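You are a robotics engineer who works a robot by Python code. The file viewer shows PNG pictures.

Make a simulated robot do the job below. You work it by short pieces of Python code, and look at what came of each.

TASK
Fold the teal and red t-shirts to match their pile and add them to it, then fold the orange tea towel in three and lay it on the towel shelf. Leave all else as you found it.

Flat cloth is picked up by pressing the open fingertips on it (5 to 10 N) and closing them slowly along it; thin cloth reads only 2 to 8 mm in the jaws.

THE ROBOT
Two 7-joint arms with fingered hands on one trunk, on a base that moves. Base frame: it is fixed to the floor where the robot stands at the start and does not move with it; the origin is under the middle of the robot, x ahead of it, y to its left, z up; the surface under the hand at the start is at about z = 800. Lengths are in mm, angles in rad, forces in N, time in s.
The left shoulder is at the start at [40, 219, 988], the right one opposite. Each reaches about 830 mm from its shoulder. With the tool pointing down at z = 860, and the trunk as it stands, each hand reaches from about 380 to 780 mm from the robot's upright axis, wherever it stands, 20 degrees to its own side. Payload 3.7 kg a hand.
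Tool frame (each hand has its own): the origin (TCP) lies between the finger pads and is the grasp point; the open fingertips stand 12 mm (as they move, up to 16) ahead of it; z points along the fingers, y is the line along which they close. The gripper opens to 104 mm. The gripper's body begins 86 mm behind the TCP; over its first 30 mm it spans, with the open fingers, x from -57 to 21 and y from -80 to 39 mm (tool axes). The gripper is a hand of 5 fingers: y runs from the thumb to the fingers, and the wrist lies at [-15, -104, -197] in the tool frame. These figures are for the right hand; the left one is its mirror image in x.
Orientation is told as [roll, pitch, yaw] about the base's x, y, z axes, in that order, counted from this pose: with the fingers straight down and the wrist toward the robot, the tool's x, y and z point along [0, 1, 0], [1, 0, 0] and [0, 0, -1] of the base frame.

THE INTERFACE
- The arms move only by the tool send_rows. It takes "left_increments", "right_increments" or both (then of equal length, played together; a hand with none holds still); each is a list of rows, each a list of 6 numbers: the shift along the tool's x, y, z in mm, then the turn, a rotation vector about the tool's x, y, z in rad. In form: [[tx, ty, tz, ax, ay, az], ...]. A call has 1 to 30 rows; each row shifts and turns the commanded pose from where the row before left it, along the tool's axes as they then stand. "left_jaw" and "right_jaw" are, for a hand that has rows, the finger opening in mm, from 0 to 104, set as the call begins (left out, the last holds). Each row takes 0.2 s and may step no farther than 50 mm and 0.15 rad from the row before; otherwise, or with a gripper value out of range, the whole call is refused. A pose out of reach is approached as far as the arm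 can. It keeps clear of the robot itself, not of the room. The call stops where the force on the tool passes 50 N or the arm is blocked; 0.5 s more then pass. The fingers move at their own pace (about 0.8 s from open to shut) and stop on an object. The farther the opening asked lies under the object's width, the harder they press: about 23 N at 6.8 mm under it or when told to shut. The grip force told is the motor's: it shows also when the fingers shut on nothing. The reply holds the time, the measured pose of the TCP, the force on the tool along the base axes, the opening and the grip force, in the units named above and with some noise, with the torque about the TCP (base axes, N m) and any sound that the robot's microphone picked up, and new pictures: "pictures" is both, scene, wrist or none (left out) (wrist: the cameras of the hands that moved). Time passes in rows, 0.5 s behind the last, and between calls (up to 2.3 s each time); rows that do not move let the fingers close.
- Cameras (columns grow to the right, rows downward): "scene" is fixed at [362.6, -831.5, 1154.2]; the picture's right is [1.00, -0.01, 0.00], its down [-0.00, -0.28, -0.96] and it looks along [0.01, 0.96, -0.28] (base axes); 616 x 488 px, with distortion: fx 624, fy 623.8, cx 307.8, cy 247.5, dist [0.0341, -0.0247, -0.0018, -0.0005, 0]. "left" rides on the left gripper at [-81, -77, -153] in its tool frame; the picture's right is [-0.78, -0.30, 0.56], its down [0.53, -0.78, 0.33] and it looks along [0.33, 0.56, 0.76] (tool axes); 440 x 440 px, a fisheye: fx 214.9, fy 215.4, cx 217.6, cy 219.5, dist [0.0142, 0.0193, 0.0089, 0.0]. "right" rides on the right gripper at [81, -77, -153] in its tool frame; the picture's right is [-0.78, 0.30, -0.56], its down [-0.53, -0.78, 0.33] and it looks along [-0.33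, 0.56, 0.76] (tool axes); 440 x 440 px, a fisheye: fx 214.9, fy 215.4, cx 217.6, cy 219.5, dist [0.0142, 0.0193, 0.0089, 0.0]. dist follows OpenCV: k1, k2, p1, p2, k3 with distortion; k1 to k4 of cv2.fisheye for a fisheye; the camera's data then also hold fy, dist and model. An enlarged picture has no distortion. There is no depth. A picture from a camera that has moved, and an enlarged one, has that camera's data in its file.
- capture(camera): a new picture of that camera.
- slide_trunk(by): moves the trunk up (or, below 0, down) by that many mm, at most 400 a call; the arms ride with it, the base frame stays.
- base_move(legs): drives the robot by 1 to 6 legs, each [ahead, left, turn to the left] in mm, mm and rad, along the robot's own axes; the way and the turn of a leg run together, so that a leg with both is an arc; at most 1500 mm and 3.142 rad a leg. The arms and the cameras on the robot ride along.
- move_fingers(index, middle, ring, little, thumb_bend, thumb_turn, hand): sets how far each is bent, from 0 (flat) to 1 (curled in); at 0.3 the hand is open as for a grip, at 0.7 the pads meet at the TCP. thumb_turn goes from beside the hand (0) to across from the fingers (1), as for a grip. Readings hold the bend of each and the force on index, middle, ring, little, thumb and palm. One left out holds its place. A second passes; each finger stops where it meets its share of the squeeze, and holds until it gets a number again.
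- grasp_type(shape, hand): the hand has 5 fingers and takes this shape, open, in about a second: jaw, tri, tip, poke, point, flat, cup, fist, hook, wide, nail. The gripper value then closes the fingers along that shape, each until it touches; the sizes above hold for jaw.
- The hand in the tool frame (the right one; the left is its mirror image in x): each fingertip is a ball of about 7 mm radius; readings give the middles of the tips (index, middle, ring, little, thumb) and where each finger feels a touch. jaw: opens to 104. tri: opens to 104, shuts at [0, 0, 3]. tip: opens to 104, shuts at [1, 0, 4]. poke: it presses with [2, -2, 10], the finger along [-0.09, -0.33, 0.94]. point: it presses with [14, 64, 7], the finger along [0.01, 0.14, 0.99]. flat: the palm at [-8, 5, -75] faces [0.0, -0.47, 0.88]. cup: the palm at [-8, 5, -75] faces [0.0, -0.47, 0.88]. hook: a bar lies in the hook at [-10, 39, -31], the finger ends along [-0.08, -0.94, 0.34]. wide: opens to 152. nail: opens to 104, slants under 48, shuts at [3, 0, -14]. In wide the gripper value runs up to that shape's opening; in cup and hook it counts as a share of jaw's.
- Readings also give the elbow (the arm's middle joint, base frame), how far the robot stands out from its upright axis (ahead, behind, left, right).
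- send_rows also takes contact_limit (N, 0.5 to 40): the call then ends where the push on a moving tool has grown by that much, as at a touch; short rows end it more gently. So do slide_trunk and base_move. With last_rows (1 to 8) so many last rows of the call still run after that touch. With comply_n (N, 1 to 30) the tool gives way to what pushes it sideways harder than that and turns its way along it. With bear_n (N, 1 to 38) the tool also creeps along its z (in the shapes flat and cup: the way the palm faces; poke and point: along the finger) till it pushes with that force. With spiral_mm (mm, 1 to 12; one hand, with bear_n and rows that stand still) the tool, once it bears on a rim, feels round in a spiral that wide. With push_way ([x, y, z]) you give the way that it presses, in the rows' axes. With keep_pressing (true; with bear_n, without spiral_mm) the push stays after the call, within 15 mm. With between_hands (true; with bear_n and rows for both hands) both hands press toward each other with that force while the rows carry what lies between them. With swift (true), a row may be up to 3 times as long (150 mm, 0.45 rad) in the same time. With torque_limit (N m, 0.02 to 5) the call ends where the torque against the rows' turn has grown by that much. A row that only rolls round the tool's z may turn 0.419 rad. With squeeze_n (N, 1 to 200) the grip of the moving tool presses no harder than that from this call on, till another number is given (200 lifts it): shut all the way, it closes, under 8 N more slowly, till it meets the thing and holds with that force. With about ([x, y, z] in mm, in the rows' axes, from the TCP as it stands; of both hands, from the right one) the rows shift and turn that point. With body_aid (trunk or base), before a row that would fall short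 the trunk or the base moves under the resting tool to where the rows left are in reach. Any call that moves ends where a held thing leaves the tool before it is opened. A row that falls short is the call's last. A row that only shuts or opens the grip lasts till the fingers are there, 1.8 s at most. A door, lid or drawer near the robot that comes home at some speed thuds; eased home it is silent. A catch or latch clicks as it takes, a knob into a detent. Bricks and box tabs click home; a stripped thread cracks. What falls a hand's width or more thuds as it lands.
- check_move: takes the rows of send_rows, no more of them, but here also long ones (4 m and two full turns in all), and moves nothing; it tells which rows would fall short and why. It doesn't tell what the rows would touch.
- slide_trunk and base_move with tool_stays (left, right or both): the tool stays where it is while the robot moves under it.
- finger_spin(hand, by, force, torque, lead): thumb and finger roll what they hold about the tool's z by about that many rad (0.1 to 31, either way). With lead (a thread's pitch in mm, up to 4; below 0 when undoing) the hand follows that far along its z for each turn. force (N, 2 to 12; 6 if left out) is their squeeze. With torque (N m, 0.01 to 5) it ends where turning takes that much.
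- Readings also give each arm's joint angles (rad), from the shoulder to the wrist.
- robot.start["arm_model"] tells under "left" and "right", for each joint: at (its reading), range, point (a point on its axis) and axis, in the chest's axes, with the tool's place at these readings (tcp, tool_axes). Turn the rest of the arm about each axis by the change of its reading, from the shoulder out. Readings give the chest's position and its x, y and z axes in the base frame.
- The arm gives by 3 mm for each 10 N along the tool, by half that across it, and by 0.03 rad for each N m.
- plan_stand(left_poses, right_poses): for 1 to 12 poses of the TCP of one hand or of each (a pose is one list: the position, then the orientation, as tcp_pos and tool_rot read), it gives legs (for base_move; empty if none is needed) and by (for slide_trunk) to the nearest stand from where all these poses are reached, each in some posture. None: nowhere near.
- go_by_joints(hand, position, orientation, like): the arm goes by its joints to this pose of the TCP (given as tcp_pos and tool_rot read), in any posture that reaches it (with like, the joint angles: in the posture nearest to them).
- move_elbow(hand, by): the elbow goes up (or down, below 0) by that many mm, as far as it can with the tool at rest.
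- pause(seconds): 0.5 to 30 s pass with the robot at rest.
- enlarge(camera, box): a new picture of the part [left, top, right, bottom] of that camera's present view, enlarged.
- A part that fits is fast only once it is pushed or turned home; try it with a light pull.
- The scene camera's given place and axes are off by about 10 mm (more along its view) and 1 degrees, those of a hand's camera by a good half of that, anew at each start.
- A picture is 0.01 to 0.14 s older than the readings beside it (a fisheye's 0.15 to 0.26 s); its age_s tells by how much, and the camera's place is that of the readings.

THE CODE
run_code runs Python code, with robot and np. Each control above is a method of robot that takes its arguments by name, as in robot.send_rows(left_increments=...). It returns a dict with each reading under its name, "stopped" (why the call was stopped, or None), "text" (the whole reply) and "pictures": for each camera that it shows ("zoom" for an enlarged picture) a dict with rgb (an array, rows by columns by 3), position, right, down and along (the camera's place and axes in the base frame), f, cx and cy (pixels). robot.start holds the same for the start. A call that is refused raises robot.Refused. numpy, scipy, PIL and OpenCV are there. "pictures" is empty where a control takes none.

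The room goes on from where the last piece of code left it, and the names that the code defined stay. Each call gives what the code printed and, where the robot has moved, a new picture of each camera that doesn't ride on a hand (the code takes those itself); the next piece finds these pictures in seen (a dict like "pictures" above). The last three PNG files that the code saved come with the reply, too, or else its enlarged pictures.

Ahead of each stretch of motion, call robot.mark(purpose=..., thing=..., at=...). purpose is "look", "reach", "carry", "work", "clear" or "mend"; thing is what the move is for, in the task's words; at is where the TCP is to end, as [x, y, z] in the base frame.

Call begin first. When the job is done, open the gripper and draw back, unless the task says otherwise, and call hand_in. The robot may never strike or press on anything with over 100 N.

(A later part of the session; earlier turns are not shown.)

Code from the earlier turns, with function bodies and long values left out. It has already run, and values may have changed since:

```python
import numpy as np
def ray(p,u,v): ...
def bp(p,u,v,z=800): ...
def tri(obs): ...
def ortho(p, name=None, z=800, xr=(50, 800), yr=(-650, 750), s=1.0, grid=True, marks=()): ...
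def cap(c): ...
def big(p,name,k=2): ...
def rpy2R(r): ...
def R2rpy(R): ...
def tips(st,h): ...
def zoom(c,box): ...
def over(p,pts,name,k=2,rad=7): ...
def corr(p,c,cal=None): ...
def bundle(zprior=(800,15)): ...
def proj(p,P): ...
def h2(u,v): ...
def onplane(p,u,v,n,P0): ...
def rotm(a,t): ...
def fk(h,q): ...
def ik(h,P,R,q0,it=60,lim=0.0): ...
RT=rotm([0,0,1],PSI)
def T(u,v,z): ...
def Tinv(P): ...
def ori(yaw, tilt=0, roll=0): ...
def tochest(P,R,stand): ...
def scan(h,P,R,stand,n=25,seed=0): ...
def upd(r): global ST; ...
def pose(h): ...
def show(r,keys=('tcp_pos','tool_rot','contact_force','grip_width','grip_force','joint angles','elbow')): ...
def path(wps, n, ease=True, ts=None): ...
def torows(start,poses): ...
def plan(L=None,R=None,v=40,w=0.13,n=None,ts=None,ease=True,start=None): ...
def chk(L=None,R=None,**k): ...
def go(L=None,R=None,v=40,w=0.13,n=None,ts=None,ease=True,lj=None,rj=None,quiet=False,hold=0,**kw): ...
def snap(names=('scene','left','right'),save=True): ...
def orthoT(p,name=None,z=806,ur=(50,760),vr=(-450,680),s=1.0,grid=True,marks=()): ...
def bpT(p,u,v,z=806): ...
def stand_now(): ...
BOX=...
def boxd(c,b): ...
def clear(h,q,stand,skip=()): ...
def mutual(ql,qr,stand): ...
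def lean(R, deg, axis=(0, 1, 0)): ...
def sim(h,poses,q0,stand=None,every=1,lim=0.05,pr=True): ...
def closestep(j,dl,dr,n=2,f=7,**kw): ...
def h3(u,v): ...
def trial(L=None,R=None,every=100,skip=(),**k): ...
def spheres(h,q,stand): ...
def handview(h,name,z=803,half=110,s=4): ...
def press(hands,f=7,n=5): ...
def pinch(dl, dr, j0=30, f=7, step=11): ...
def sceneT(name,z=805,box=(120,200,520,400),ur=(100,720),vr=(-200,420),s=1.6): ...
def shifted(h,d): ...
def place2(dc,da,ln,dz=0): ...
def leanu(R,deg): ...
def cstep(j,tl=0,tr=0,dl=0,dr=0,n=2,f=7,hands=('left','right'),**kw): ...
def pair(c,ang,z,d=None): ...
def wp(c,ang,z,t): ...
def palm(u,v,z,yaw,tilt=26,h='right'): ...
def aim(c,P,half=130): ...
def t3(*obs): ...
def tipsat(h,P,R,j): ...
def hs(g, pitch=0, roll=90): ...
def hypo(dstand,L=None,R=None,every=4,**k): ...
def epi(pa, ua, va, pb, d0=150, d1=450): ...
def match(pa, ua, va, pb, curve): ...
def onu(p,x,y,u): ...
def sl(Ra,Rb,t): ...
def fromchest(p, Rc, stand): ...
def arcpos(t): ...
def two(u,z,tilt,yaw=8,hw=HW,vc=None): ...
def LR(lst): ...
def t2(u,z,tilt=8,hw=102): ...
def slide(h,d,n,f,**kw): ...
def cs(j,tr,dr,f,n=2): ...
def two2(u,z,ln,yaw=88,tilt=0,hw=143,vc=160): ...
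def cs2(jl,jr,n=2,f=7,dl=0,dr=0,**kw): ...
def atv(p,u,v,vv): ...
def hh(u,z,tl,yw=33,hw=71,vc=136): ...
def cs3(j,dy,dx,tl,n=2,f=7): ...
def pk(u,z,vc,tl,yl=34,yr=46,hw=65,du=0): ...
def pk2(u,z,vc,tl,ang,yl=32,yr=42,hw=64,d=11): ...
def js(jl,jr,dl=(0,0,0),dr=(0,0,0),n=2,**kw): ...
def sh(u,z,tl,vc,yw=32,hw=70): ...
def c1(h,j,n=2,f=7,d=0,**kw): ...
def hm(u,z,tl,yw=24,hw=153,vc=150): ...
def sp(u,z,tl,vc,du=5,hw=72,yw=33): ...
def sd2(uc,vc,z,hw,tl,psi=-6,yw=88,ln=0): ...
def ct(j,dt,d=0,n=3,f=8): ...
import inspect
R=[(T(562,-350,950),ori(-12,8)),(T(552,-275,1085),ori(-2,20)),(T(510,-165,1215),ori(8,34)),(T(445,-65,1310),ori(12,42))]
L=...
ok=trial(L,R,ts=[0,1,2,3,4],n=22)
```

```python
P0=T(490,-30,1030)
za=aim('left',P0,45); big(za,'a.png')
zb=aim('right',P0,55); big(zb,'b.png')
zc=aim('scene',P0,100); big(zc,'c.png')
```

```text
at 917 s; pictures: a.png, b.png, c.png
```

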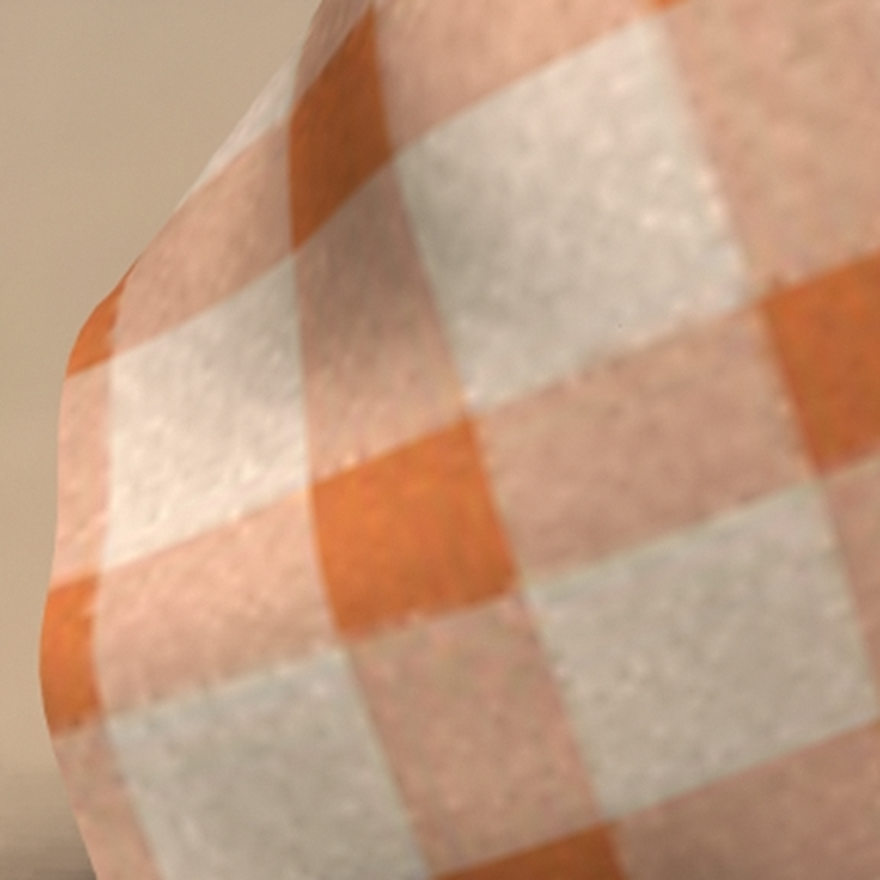

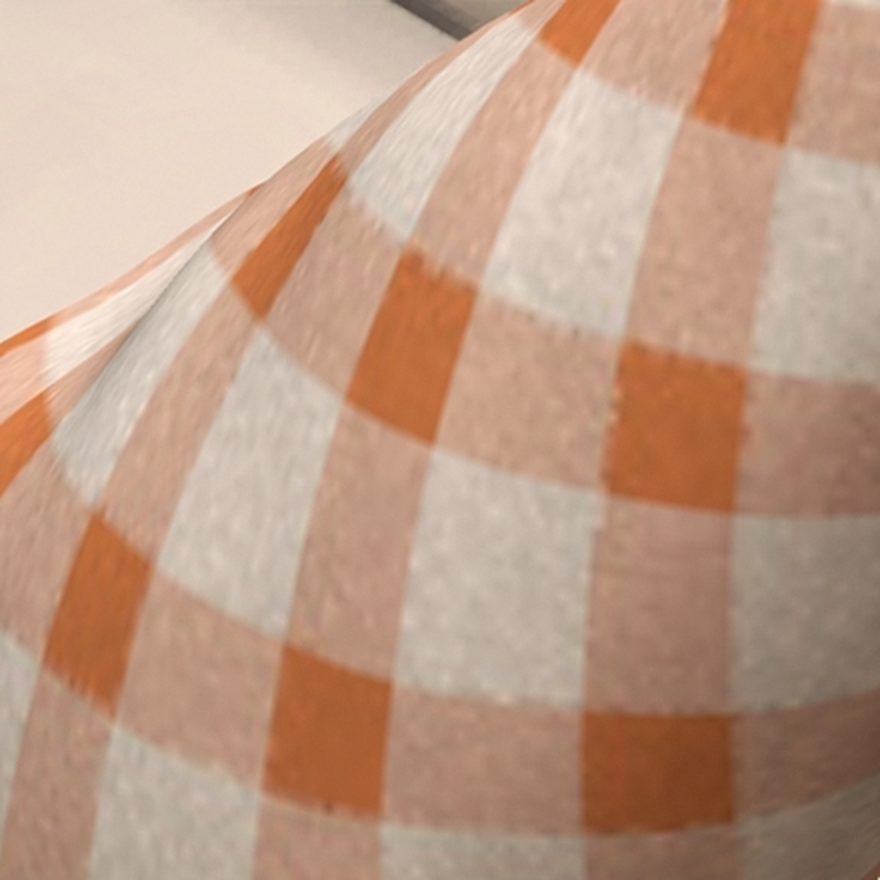

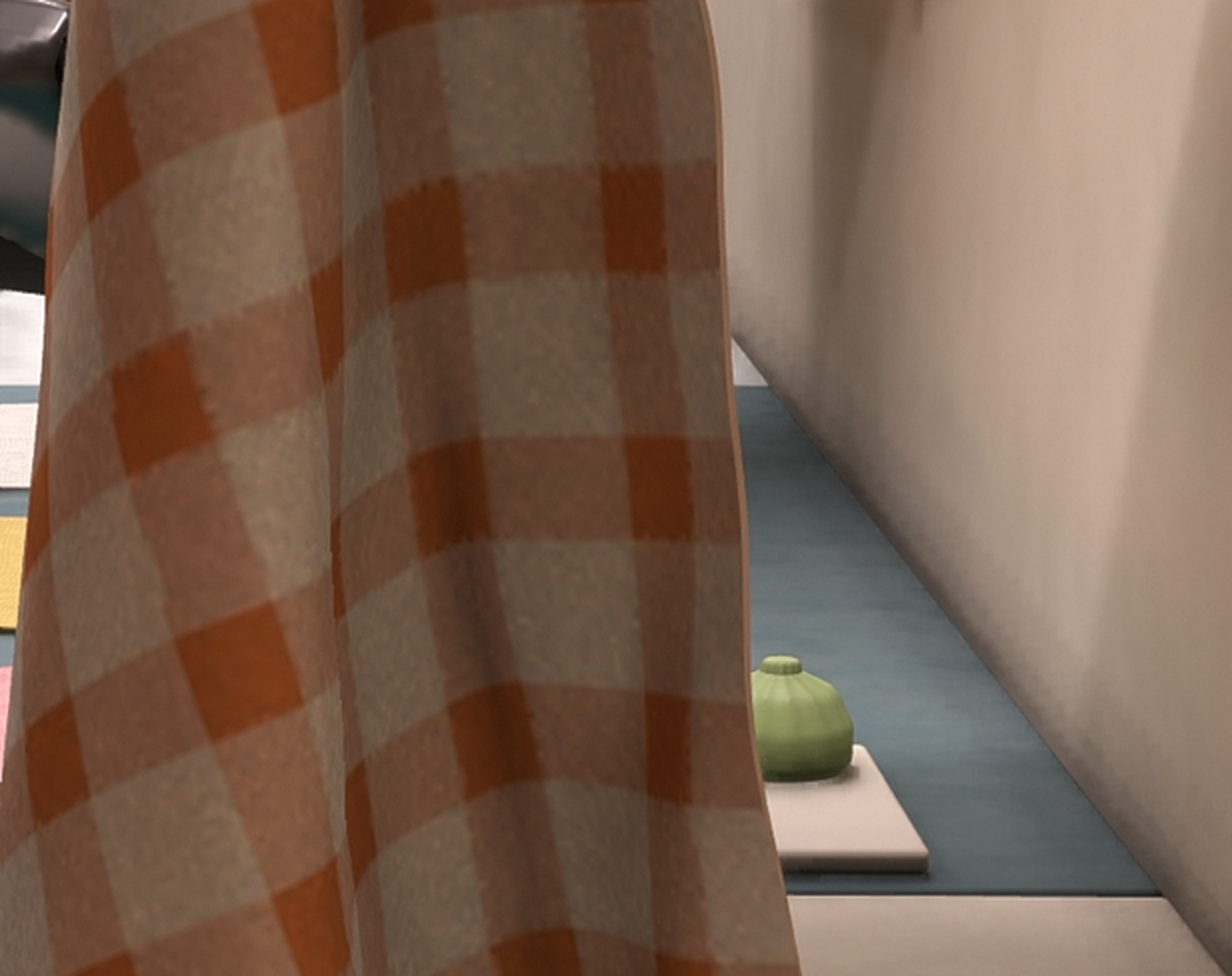

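```python
P0=T(460,-50,1060)
za=aim('left',P0,120); big(za,'a.png')
zb=aim('right',T(460,-40,1020),90); big(zb,'b.png')
zc=aim('scene',T(460,-60,1020),200); big(zc,'c.png')
```

```text
at 918 s; pictures: a.png, b.png, c.png
```

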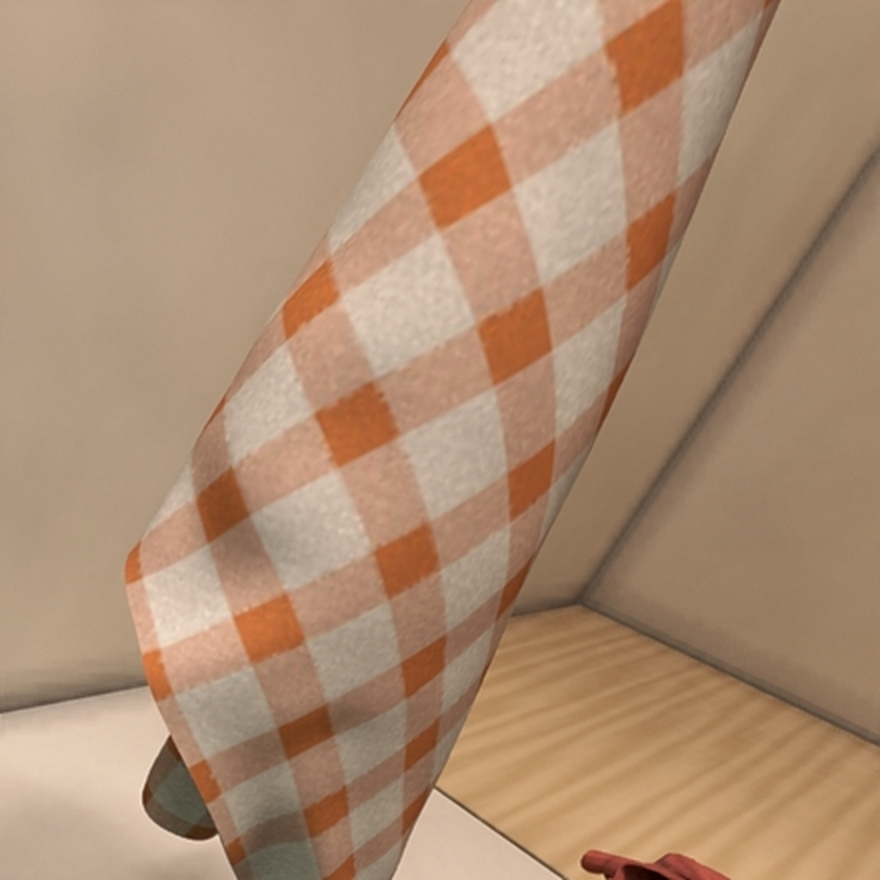

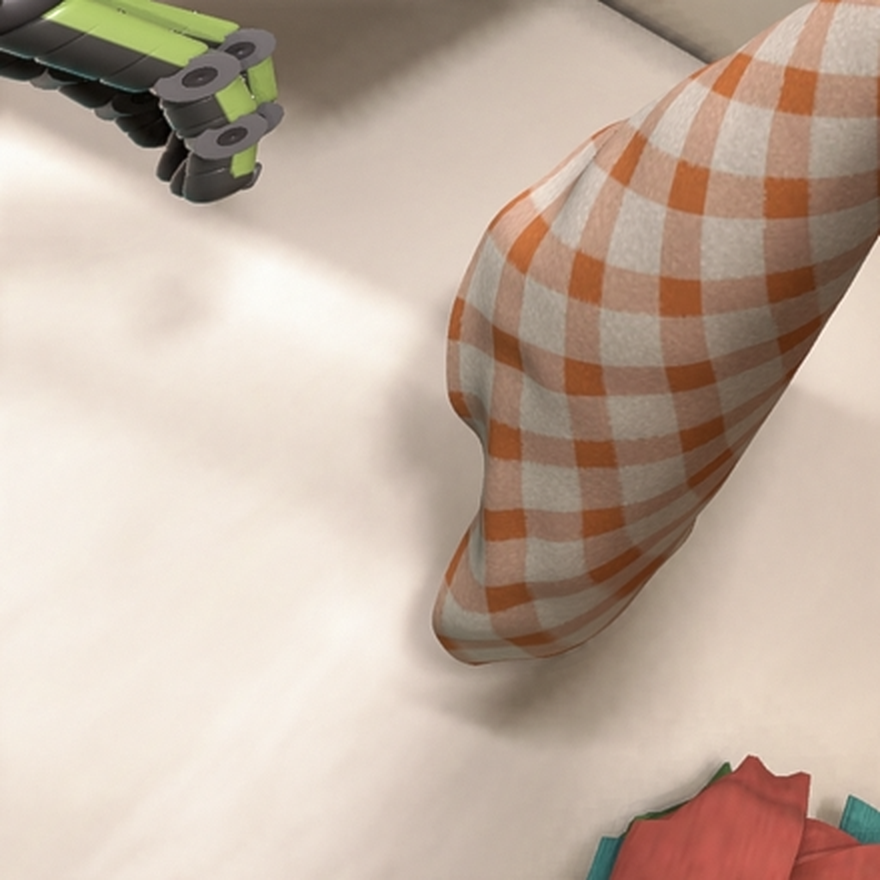

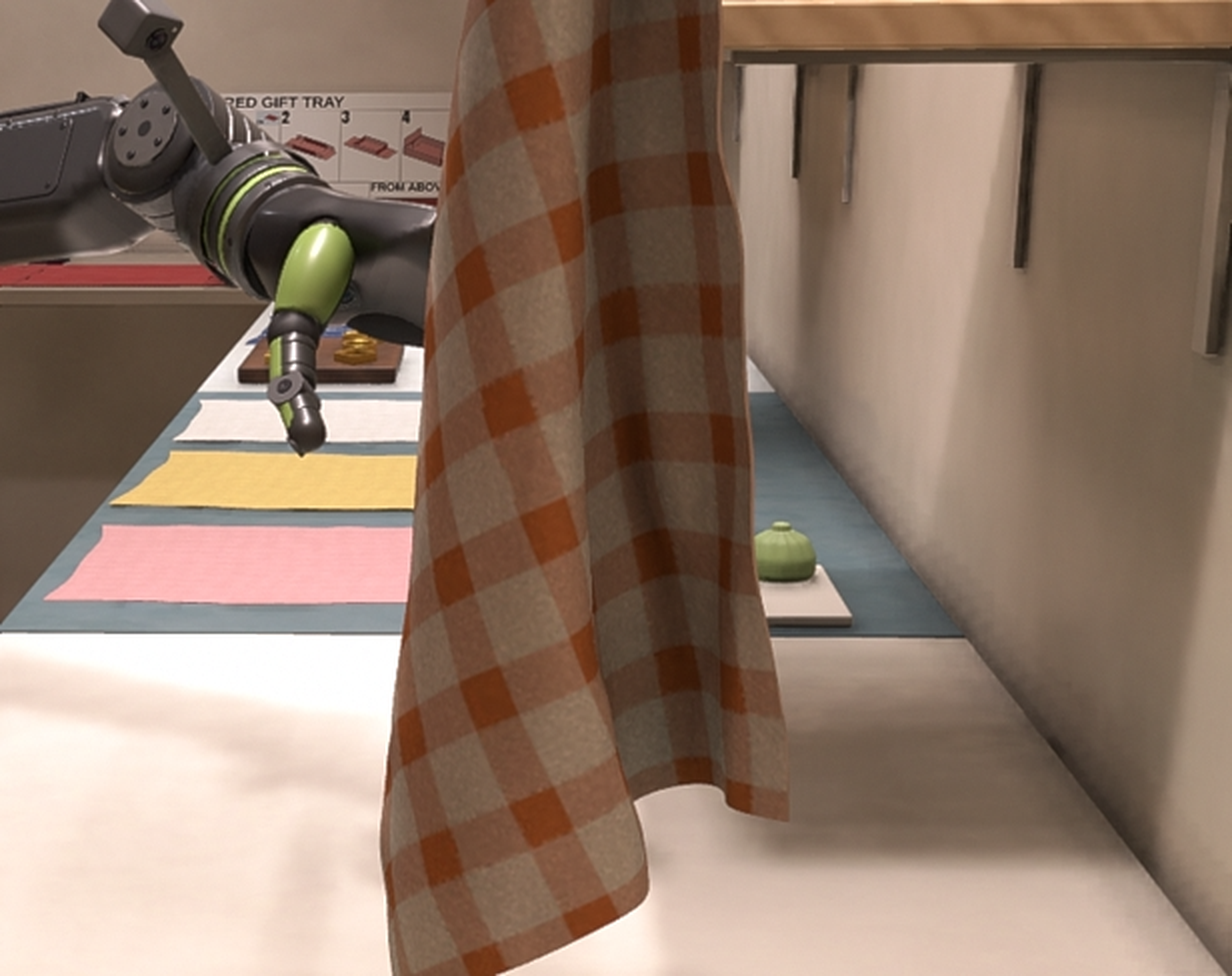

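```python
ya=aim('left',T(450,-60,1210),130); big(ya,'a.png')
yb=aim('right',T(450,-50,1200),100); big(yb,'b.png')
yc=aim('right',T(460,-30,1060),45); big(yc,'c.png')
```

```text
at 918 s; pictures: a.png, b.png, c.png
```

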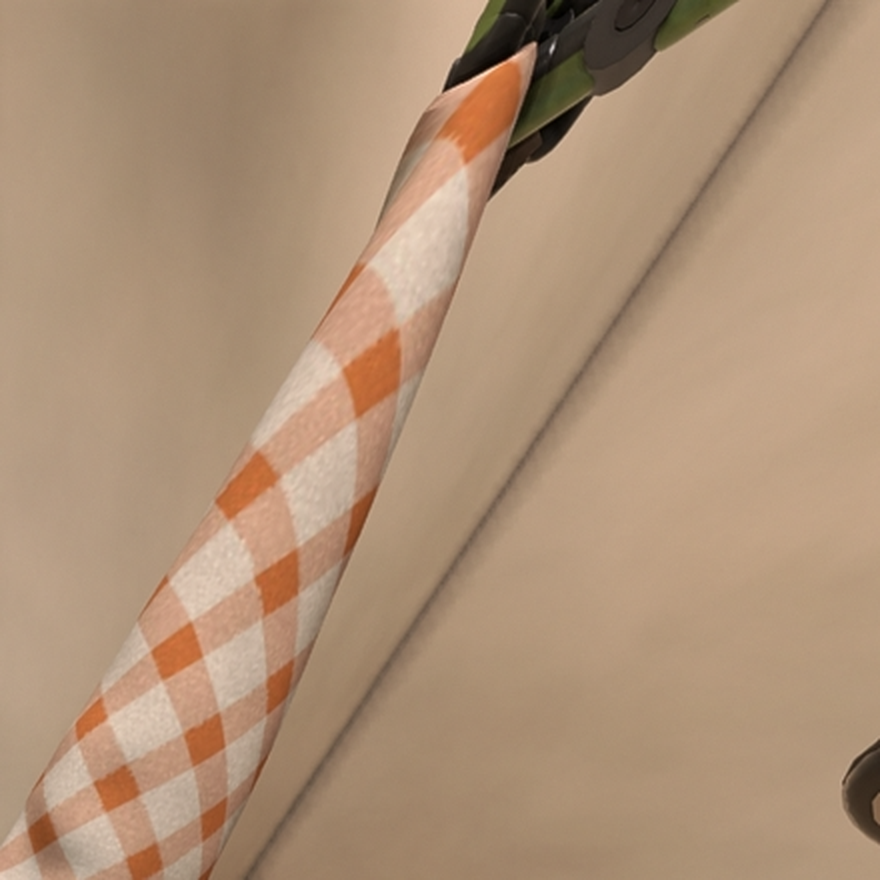

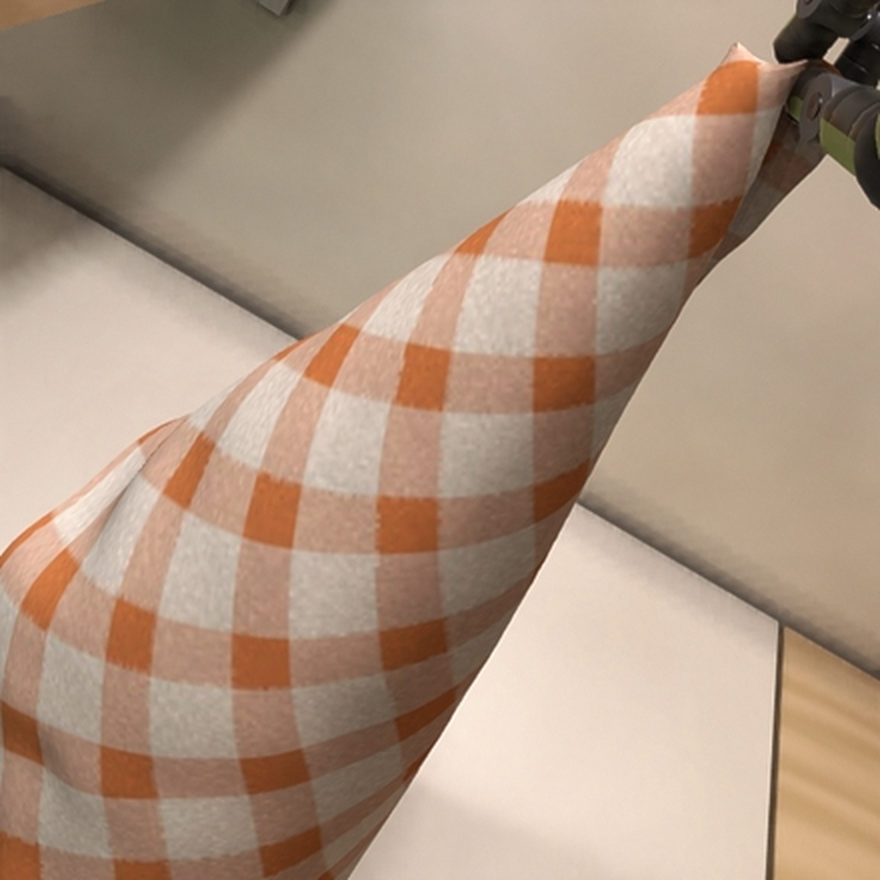

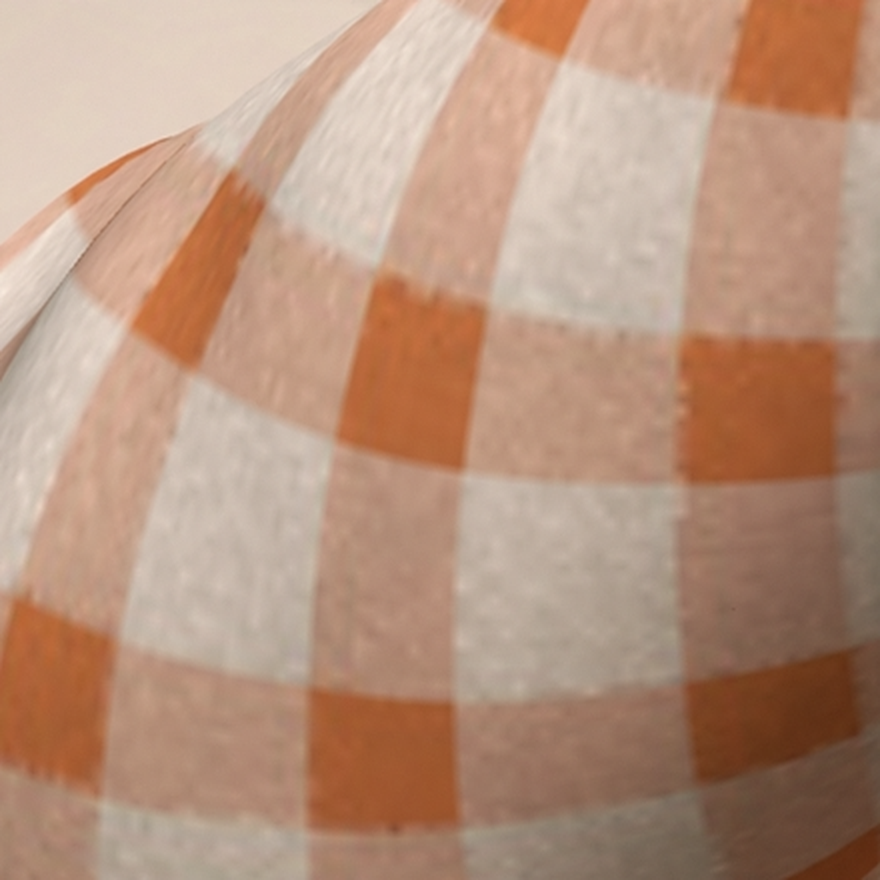

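```python
for yw,tl,u in ((95,40,370),(110,35,350),(125,30,330)):
    R=[(T(415,-40,1318),ori(yw*0.55,41)),(T(u,-30,1322),ori(yw,tl))]
    print(yw,trial(None,R,n=14))
```

```text
clear {'right': ((190, 'upper', 'pile'), 7)} mutual ((275, 'cam', 'cam'), 0) end q {'right': [1.74, 0.14, -0.48, 0.85, 1.94, -1.55, -0.65]}
14 rows; every row is in reach
right fingertips at the last pose, as now bent (base frame): [[359.0, -49.0, 1324.0], [378.0, -50.0, 1325.0], [394.0, -55.0, 1324.0], [409.0, -61.0, 1335.0], [368.0, -60.0, 1320.0]]
95 (True, 190, 275)
clear {'right': ((190, 'upper', 'pile'), 6)} mutual ((276, 'cam', 'cam'), 0) end q {'right': [1.96, -0.01, -0.5, 0.33, 2.01, -1.86, -0.95]}
14 rows; every row is in reach
right fingertips at the last pose, as now bent (base frame): [[337.0, -49.0, 1324.0], [355.0, -46.0, 1324.0], [372.0, -46.0, 1324.0], [388.0, -47.0, 1335.0], [349.0, -58.0, 1321.0]]
110 (True, 190, 276)
clear {'right': ((190, 'upper', 'pile'), 5)} mutual ((268, 'cam', 'fingers'), 13) end q {'right': [1.95, 0.02, -0.72, 0.45, 2.28, -1.89, -0.97]}
14 rows; right hand would fall short: row 12, 13, 14 (row 12: joint 4 at its end (1 is at the shoulder); short by 15.0 mm and 0.175 rad; the last pose is in reach with the trunk moved by 100.0 mm; with body_aid the robot looks for a place from which the rows are in reach)
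right fingertips at the last pose, as now bent (base frame): [[315.0, -51.0, 1323.0], [332.0, -42.0, 1323.0], [349.0, -38.0, 1324.0], [364.0, -34.0, 1335.0], [329.0, -56.0, 1321.0]]
125 (False, 190, 268)
at 918 s; pictures: scene
```

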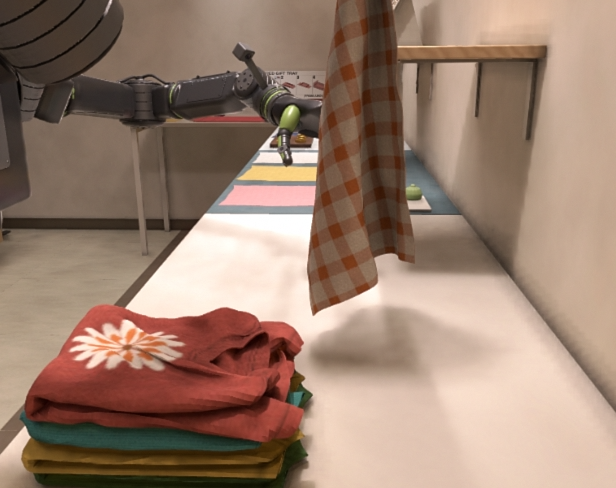

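```python
R=[(T(405,-40,1318),ori(58,41)),(T(350,-35,1322),ori(105,38))]
ok=trial(None,R,n=16)
if ok[0] and ok[1]>12 and ok[2]>12:
    robot.mark(purpose='work',thing='orange tea towel',at=[float(x) for x in R[-1][0]])
    go(None,R,n=16,hold=4)
    S=snap()
```

```text
clear {'right': ((188, 'upper', 'pile'), 7)} mutual ((275, 'cam', 'cam'), 0) end q {'right': [1.81, 0.09, -0.47, 0.67, 2.01, -1.72, -0.76]}
16 rows; every row is in reach
right fingertips at the last pose, as now bent (base frame): [[337.0, -54.0, 1324.0], [356.0, -51.0, 1325.0], [373.0, -53.0, 1325.0], [389.0, -56.0, 1335.0], [348.0, -63.0, 1321.0]]
t 922.1 stopped: None base [-136.2, -43.7, -0.07] chest [-133.2, -38.6, 1115.2]
  left T [381.0, 135.0, 1015.0] tcp_pos=[389.6, 106.7, 1014.6] tool_rot=[-0.878, -0.241, -0.245] contact_force=[0.1, -0.2, -0.4] grip_width=53.6 grip_force=0.0 joint angles=[1.093, 1.208, -1.028, 1.855, 1.965, -0.569, 0.358] elbow=[63.7, 455.2, 1064.1]
  right T [351.0, -34.0, 1322.0] tcp_pos=[347.4, -60.3, 1321.8] tool_rot=[-0.005, -0.655, 1.751] contact_force=[0.6, 0.2, 0.5] grip_width=3.6 grip_force=22.0 joint angles=[1.808, 0.08, -0.443, 0.686, 1.981, -1.726, -0.747] elbow=[190.1, -300.4, 1209.5]
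   right joints allow a turn about the tool's z of: [2.618, -0.175]
at 923 s; pictures: scene, scene.png, left.png, right.png
```

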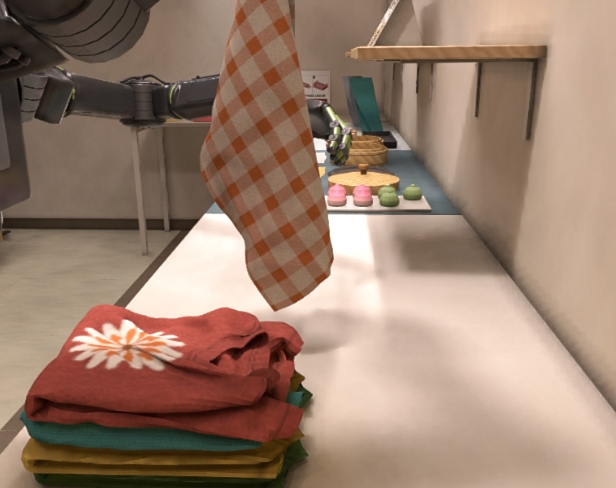

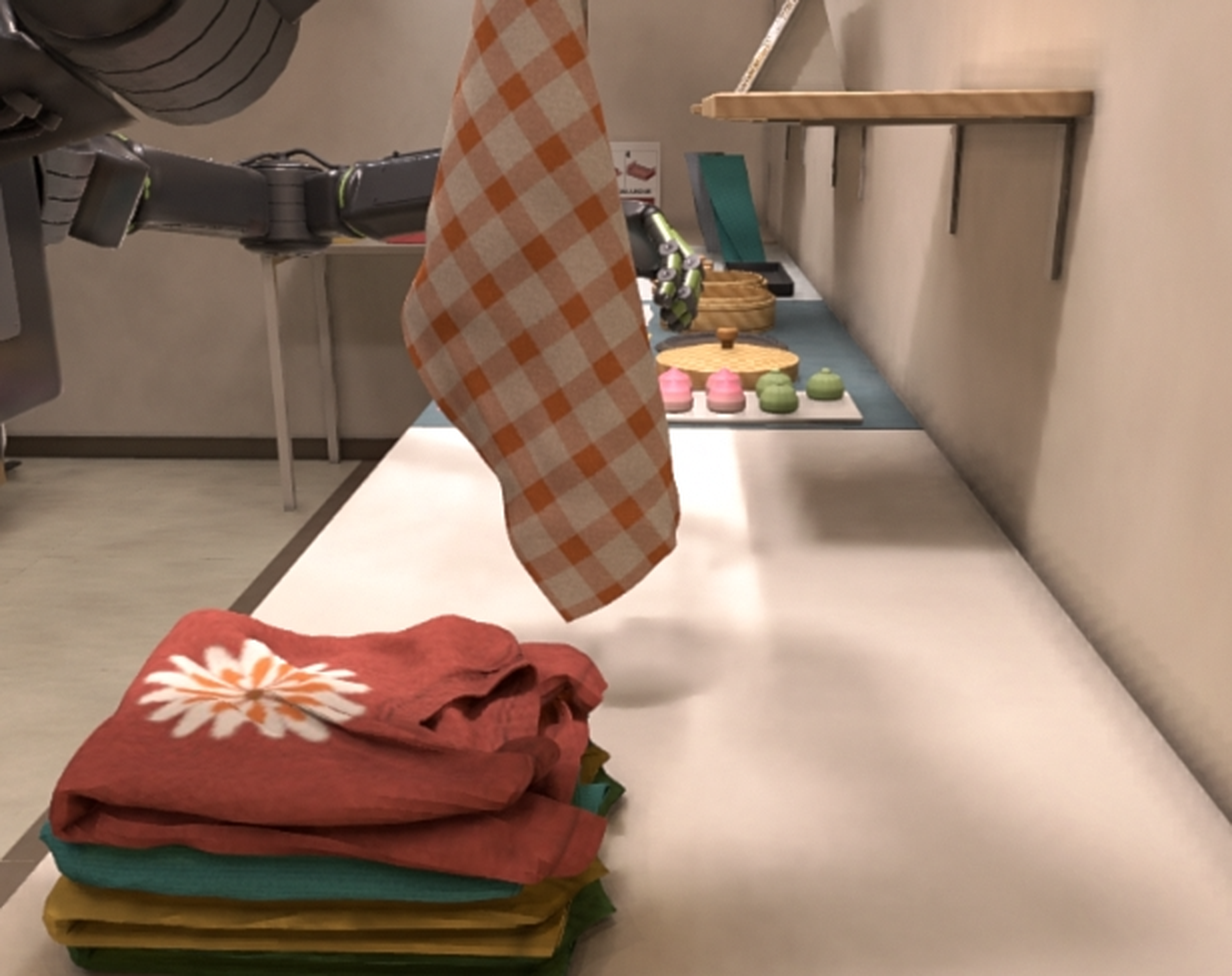

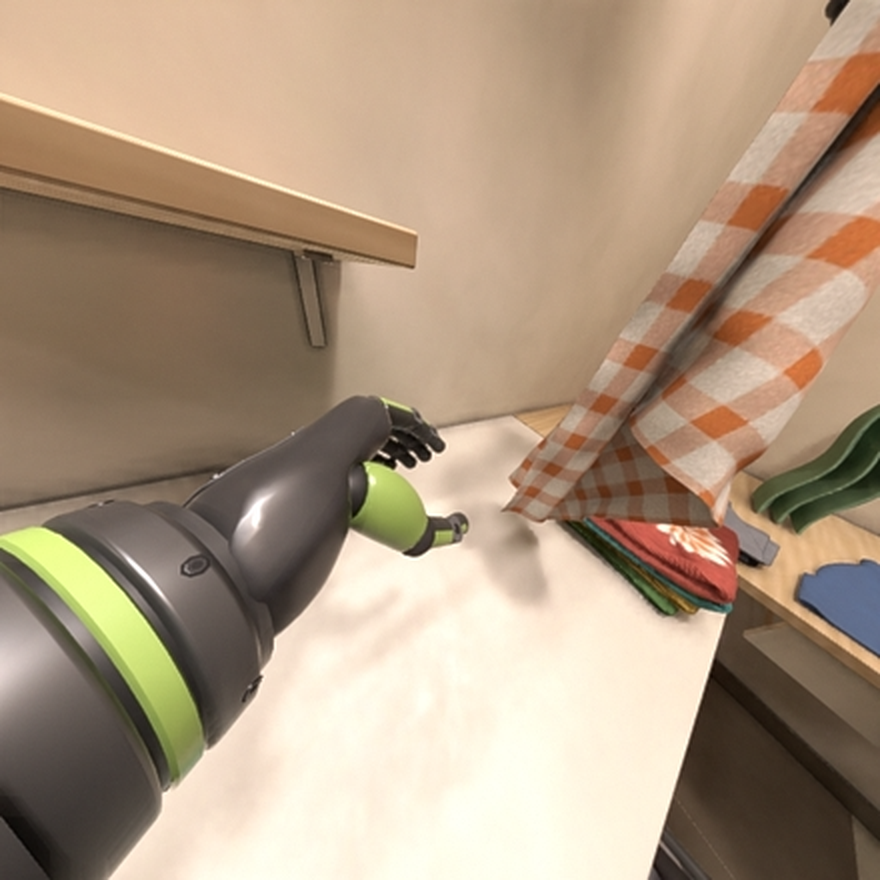

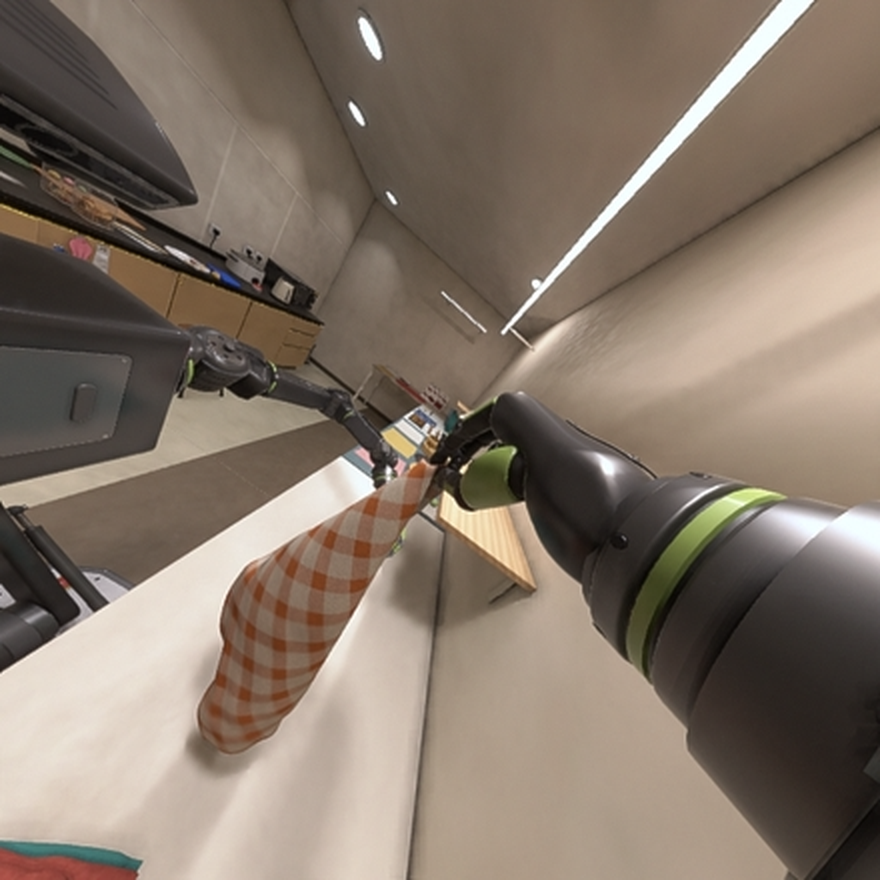

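```python
za=corr(zoom('left',[255,130,405,280]),'left') if False else aim('left',T(345,-20,1050),75); big(za,'a.png')
zb=aim('left',T(365,-20,1060),35); big(zb,'b.png')
zc=aim('scene',T(340,-30,1020),200); big(zc,'c.png')
```

```text
at 924 s; pictures: a.png, b.png, c.png
```

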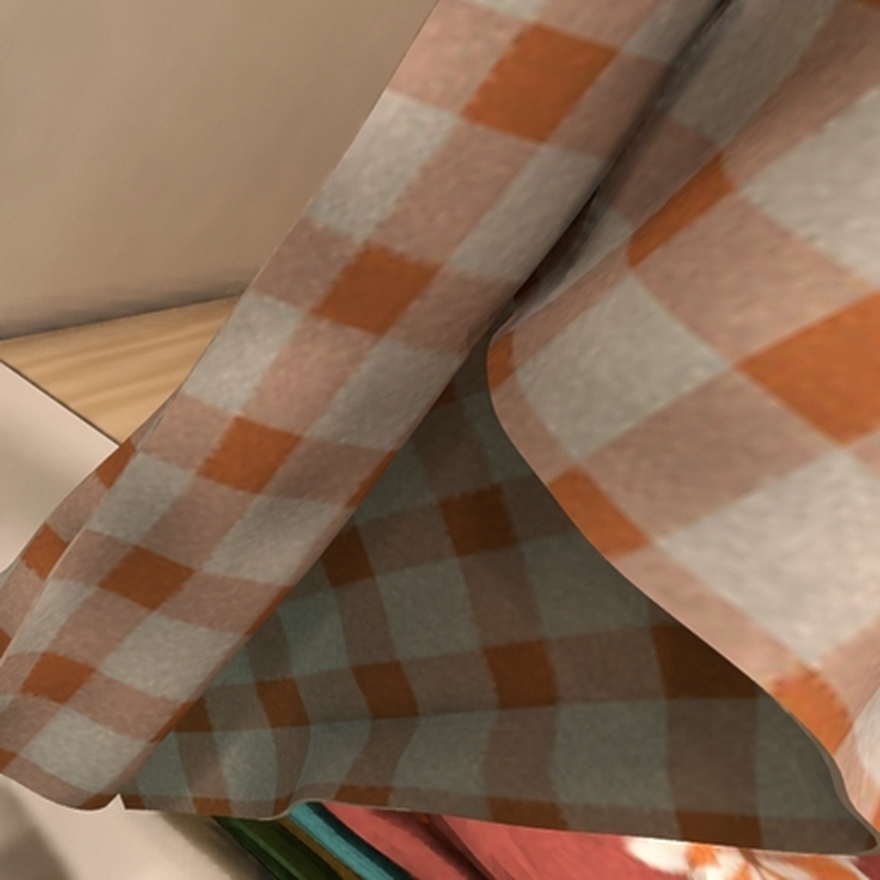

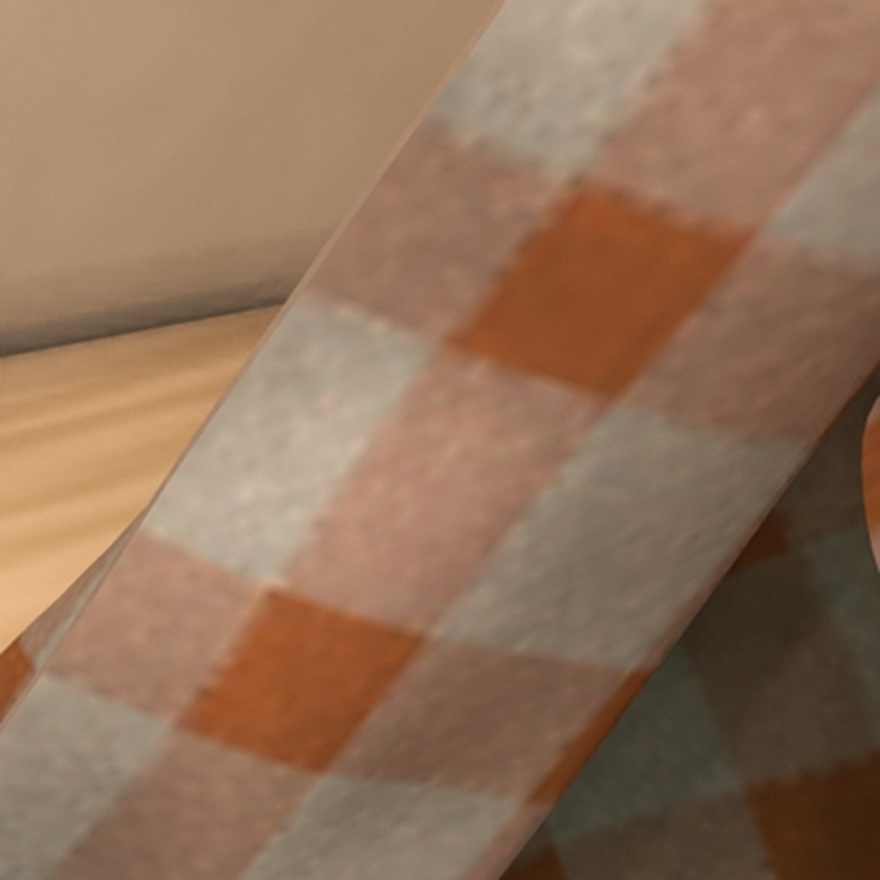

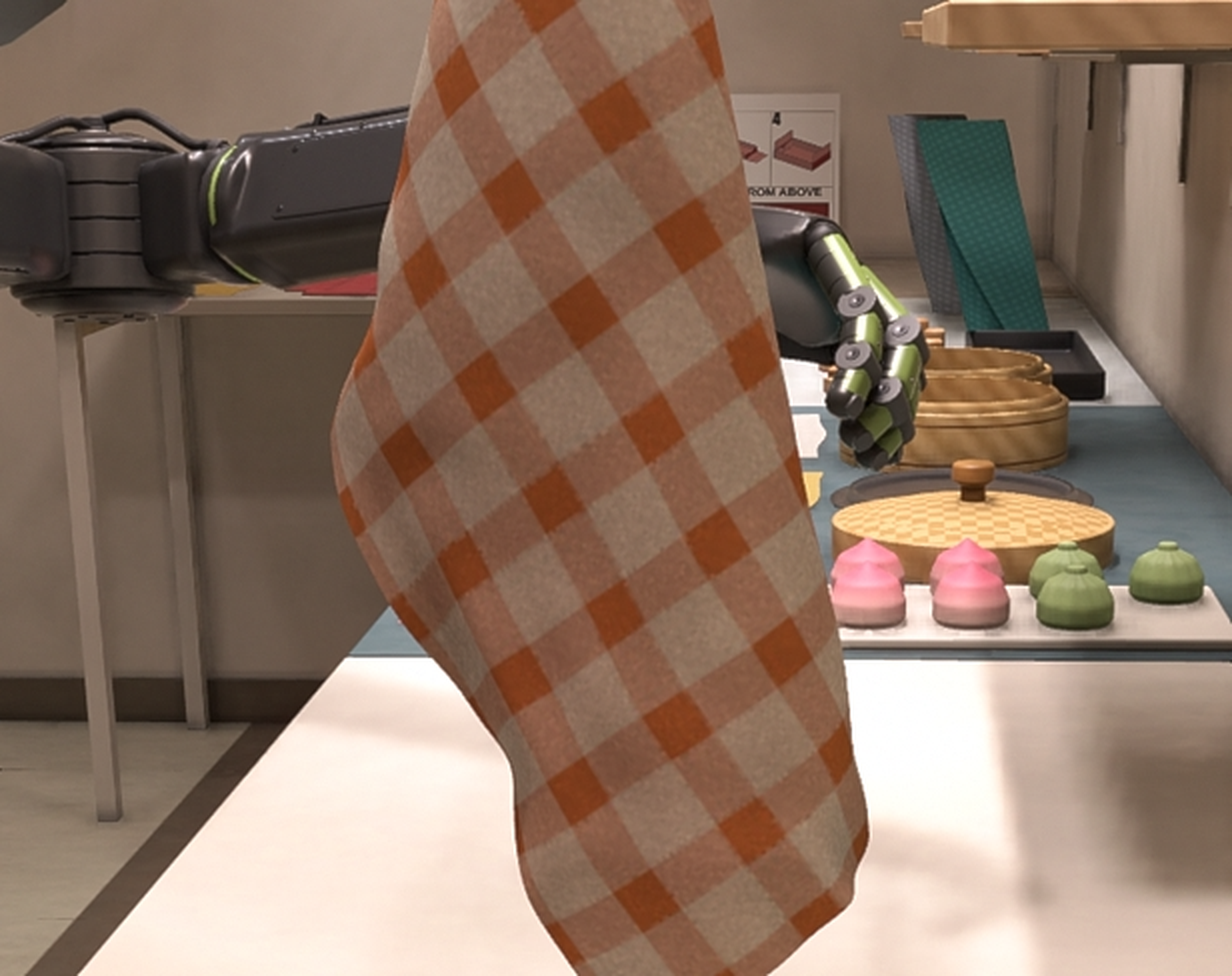

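```python
za=aim('left',T(385,-10,900),45); big(za,'a.png')
zb=aim('left',T(385,-10,930),22); 
zc=aim('scene',T(360,-20,900),110); big(zc,'c.png')
zd=aim('right',T(360,-20,900),40); big(zd,'b.png')
print(Tinv(za['position']) if 'position' in za else za.keys())
```

```text
[ 286.74416149  213.10435324 1147.12076683]
at 924 s; pictures: a.png, c.png, b.png
```

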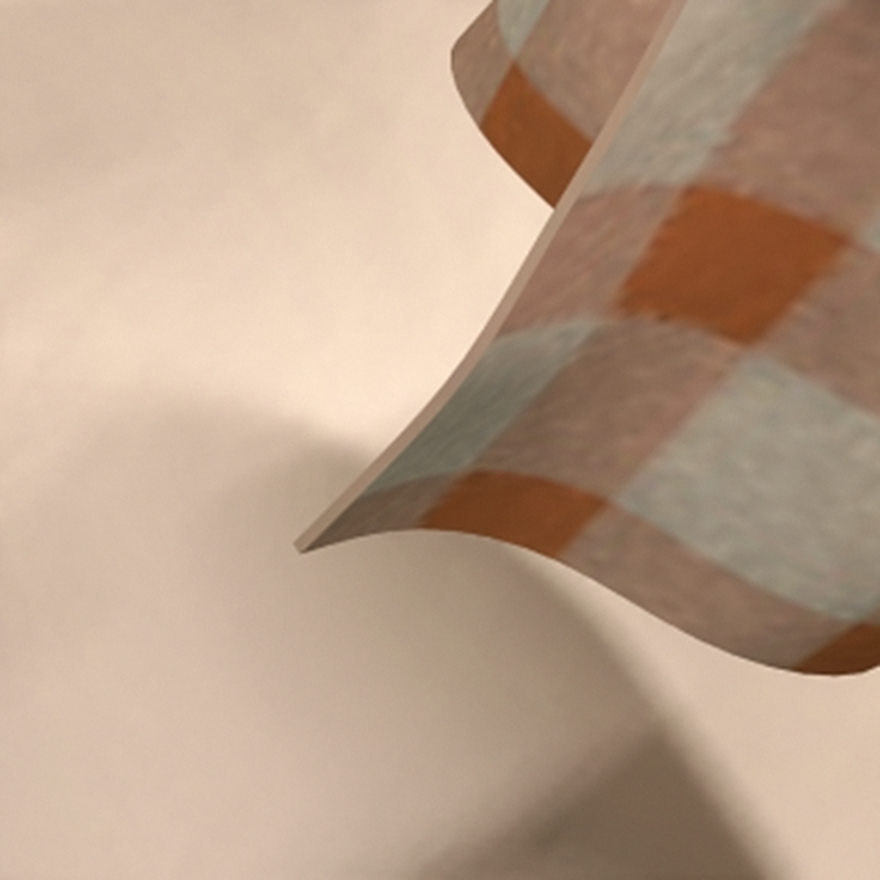

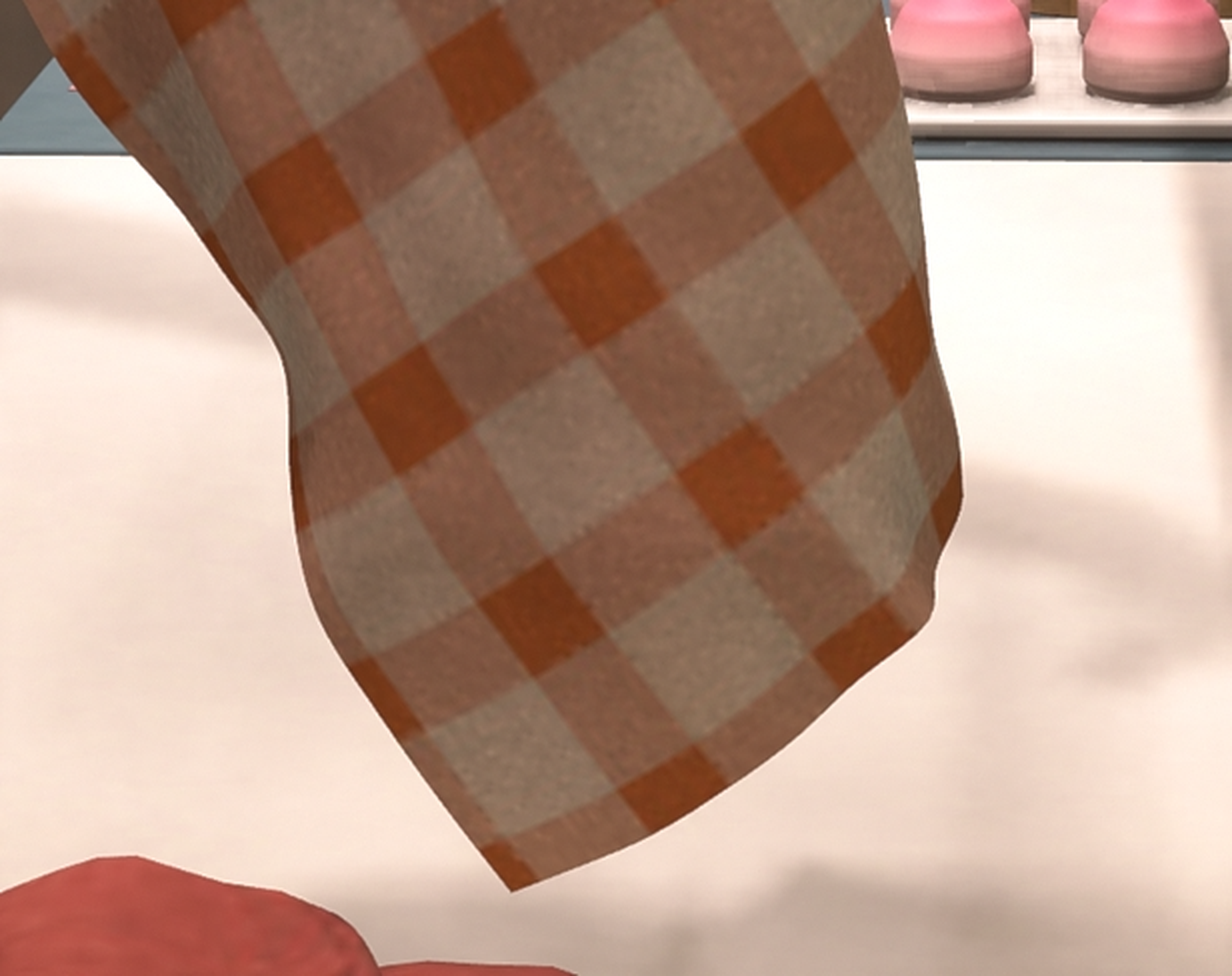

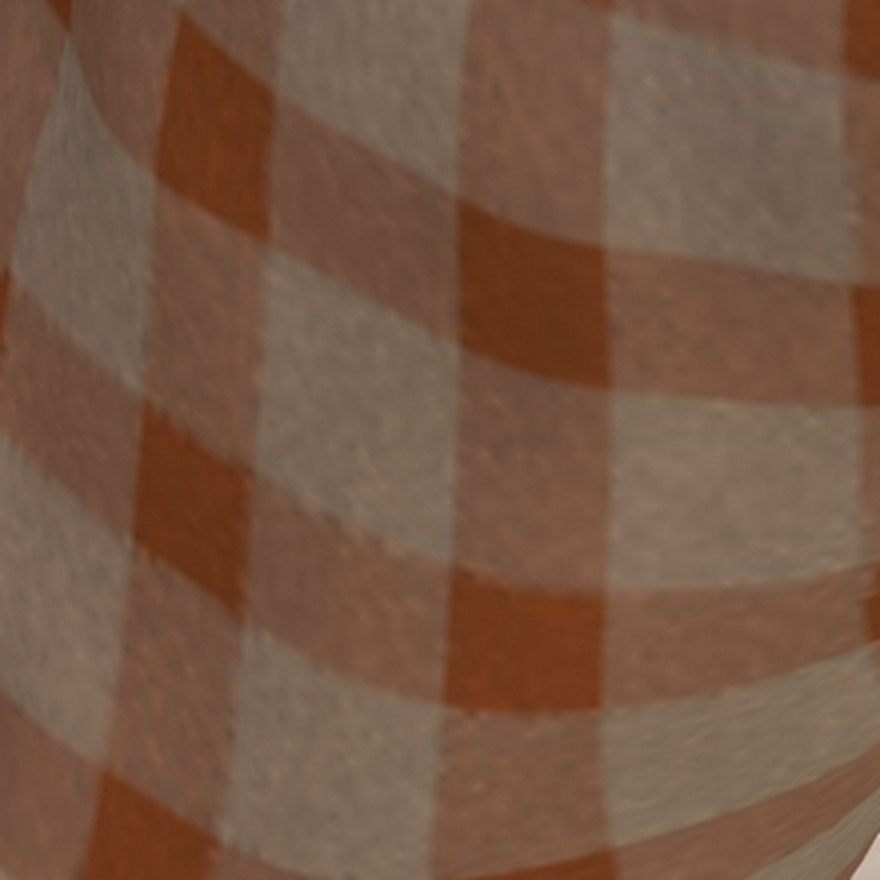

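```python
cA=za
def ray(p,x,y):
    x=x/2-0.25;y=y/2-0.25
    d=np.array(p['along'])+np.array(p['right'])*(x-p['cx'])/p['f']+np.array(p['down'])*(y-p['cy'])/p['f']
    return np.array(p['position']),d/np.linalg.norm(d)
o,d=ray(cA,300,548)
PR=pose('right')[0]
for t in range(290,400,10):
    P=o+t*d; print(t,np.round(Tinv(P)),round(np.linalg.norm(P-PR)))
# A from scene + left
zl=aim('left',T(340,-60,830),40); big(zl,'a.png')
# check period from the scene view
```

```text
290 [366.  38. 930.] 399
300 [369.  32. 922.] 405
310 [372.  26. 915.] 412
320 [374.  20. 907.] 419
330 [377.  14. 900.] 426
340 [380.   8. 892.] 433
350 [383.   2. 885.] 440
360 [385.  -4. 877.] 447
370 [388. -10. 870.] 454
380 [391. -16. 862.] 462
390 [394. -22. 855.] 469
at 924 s; pictures: a.png
```

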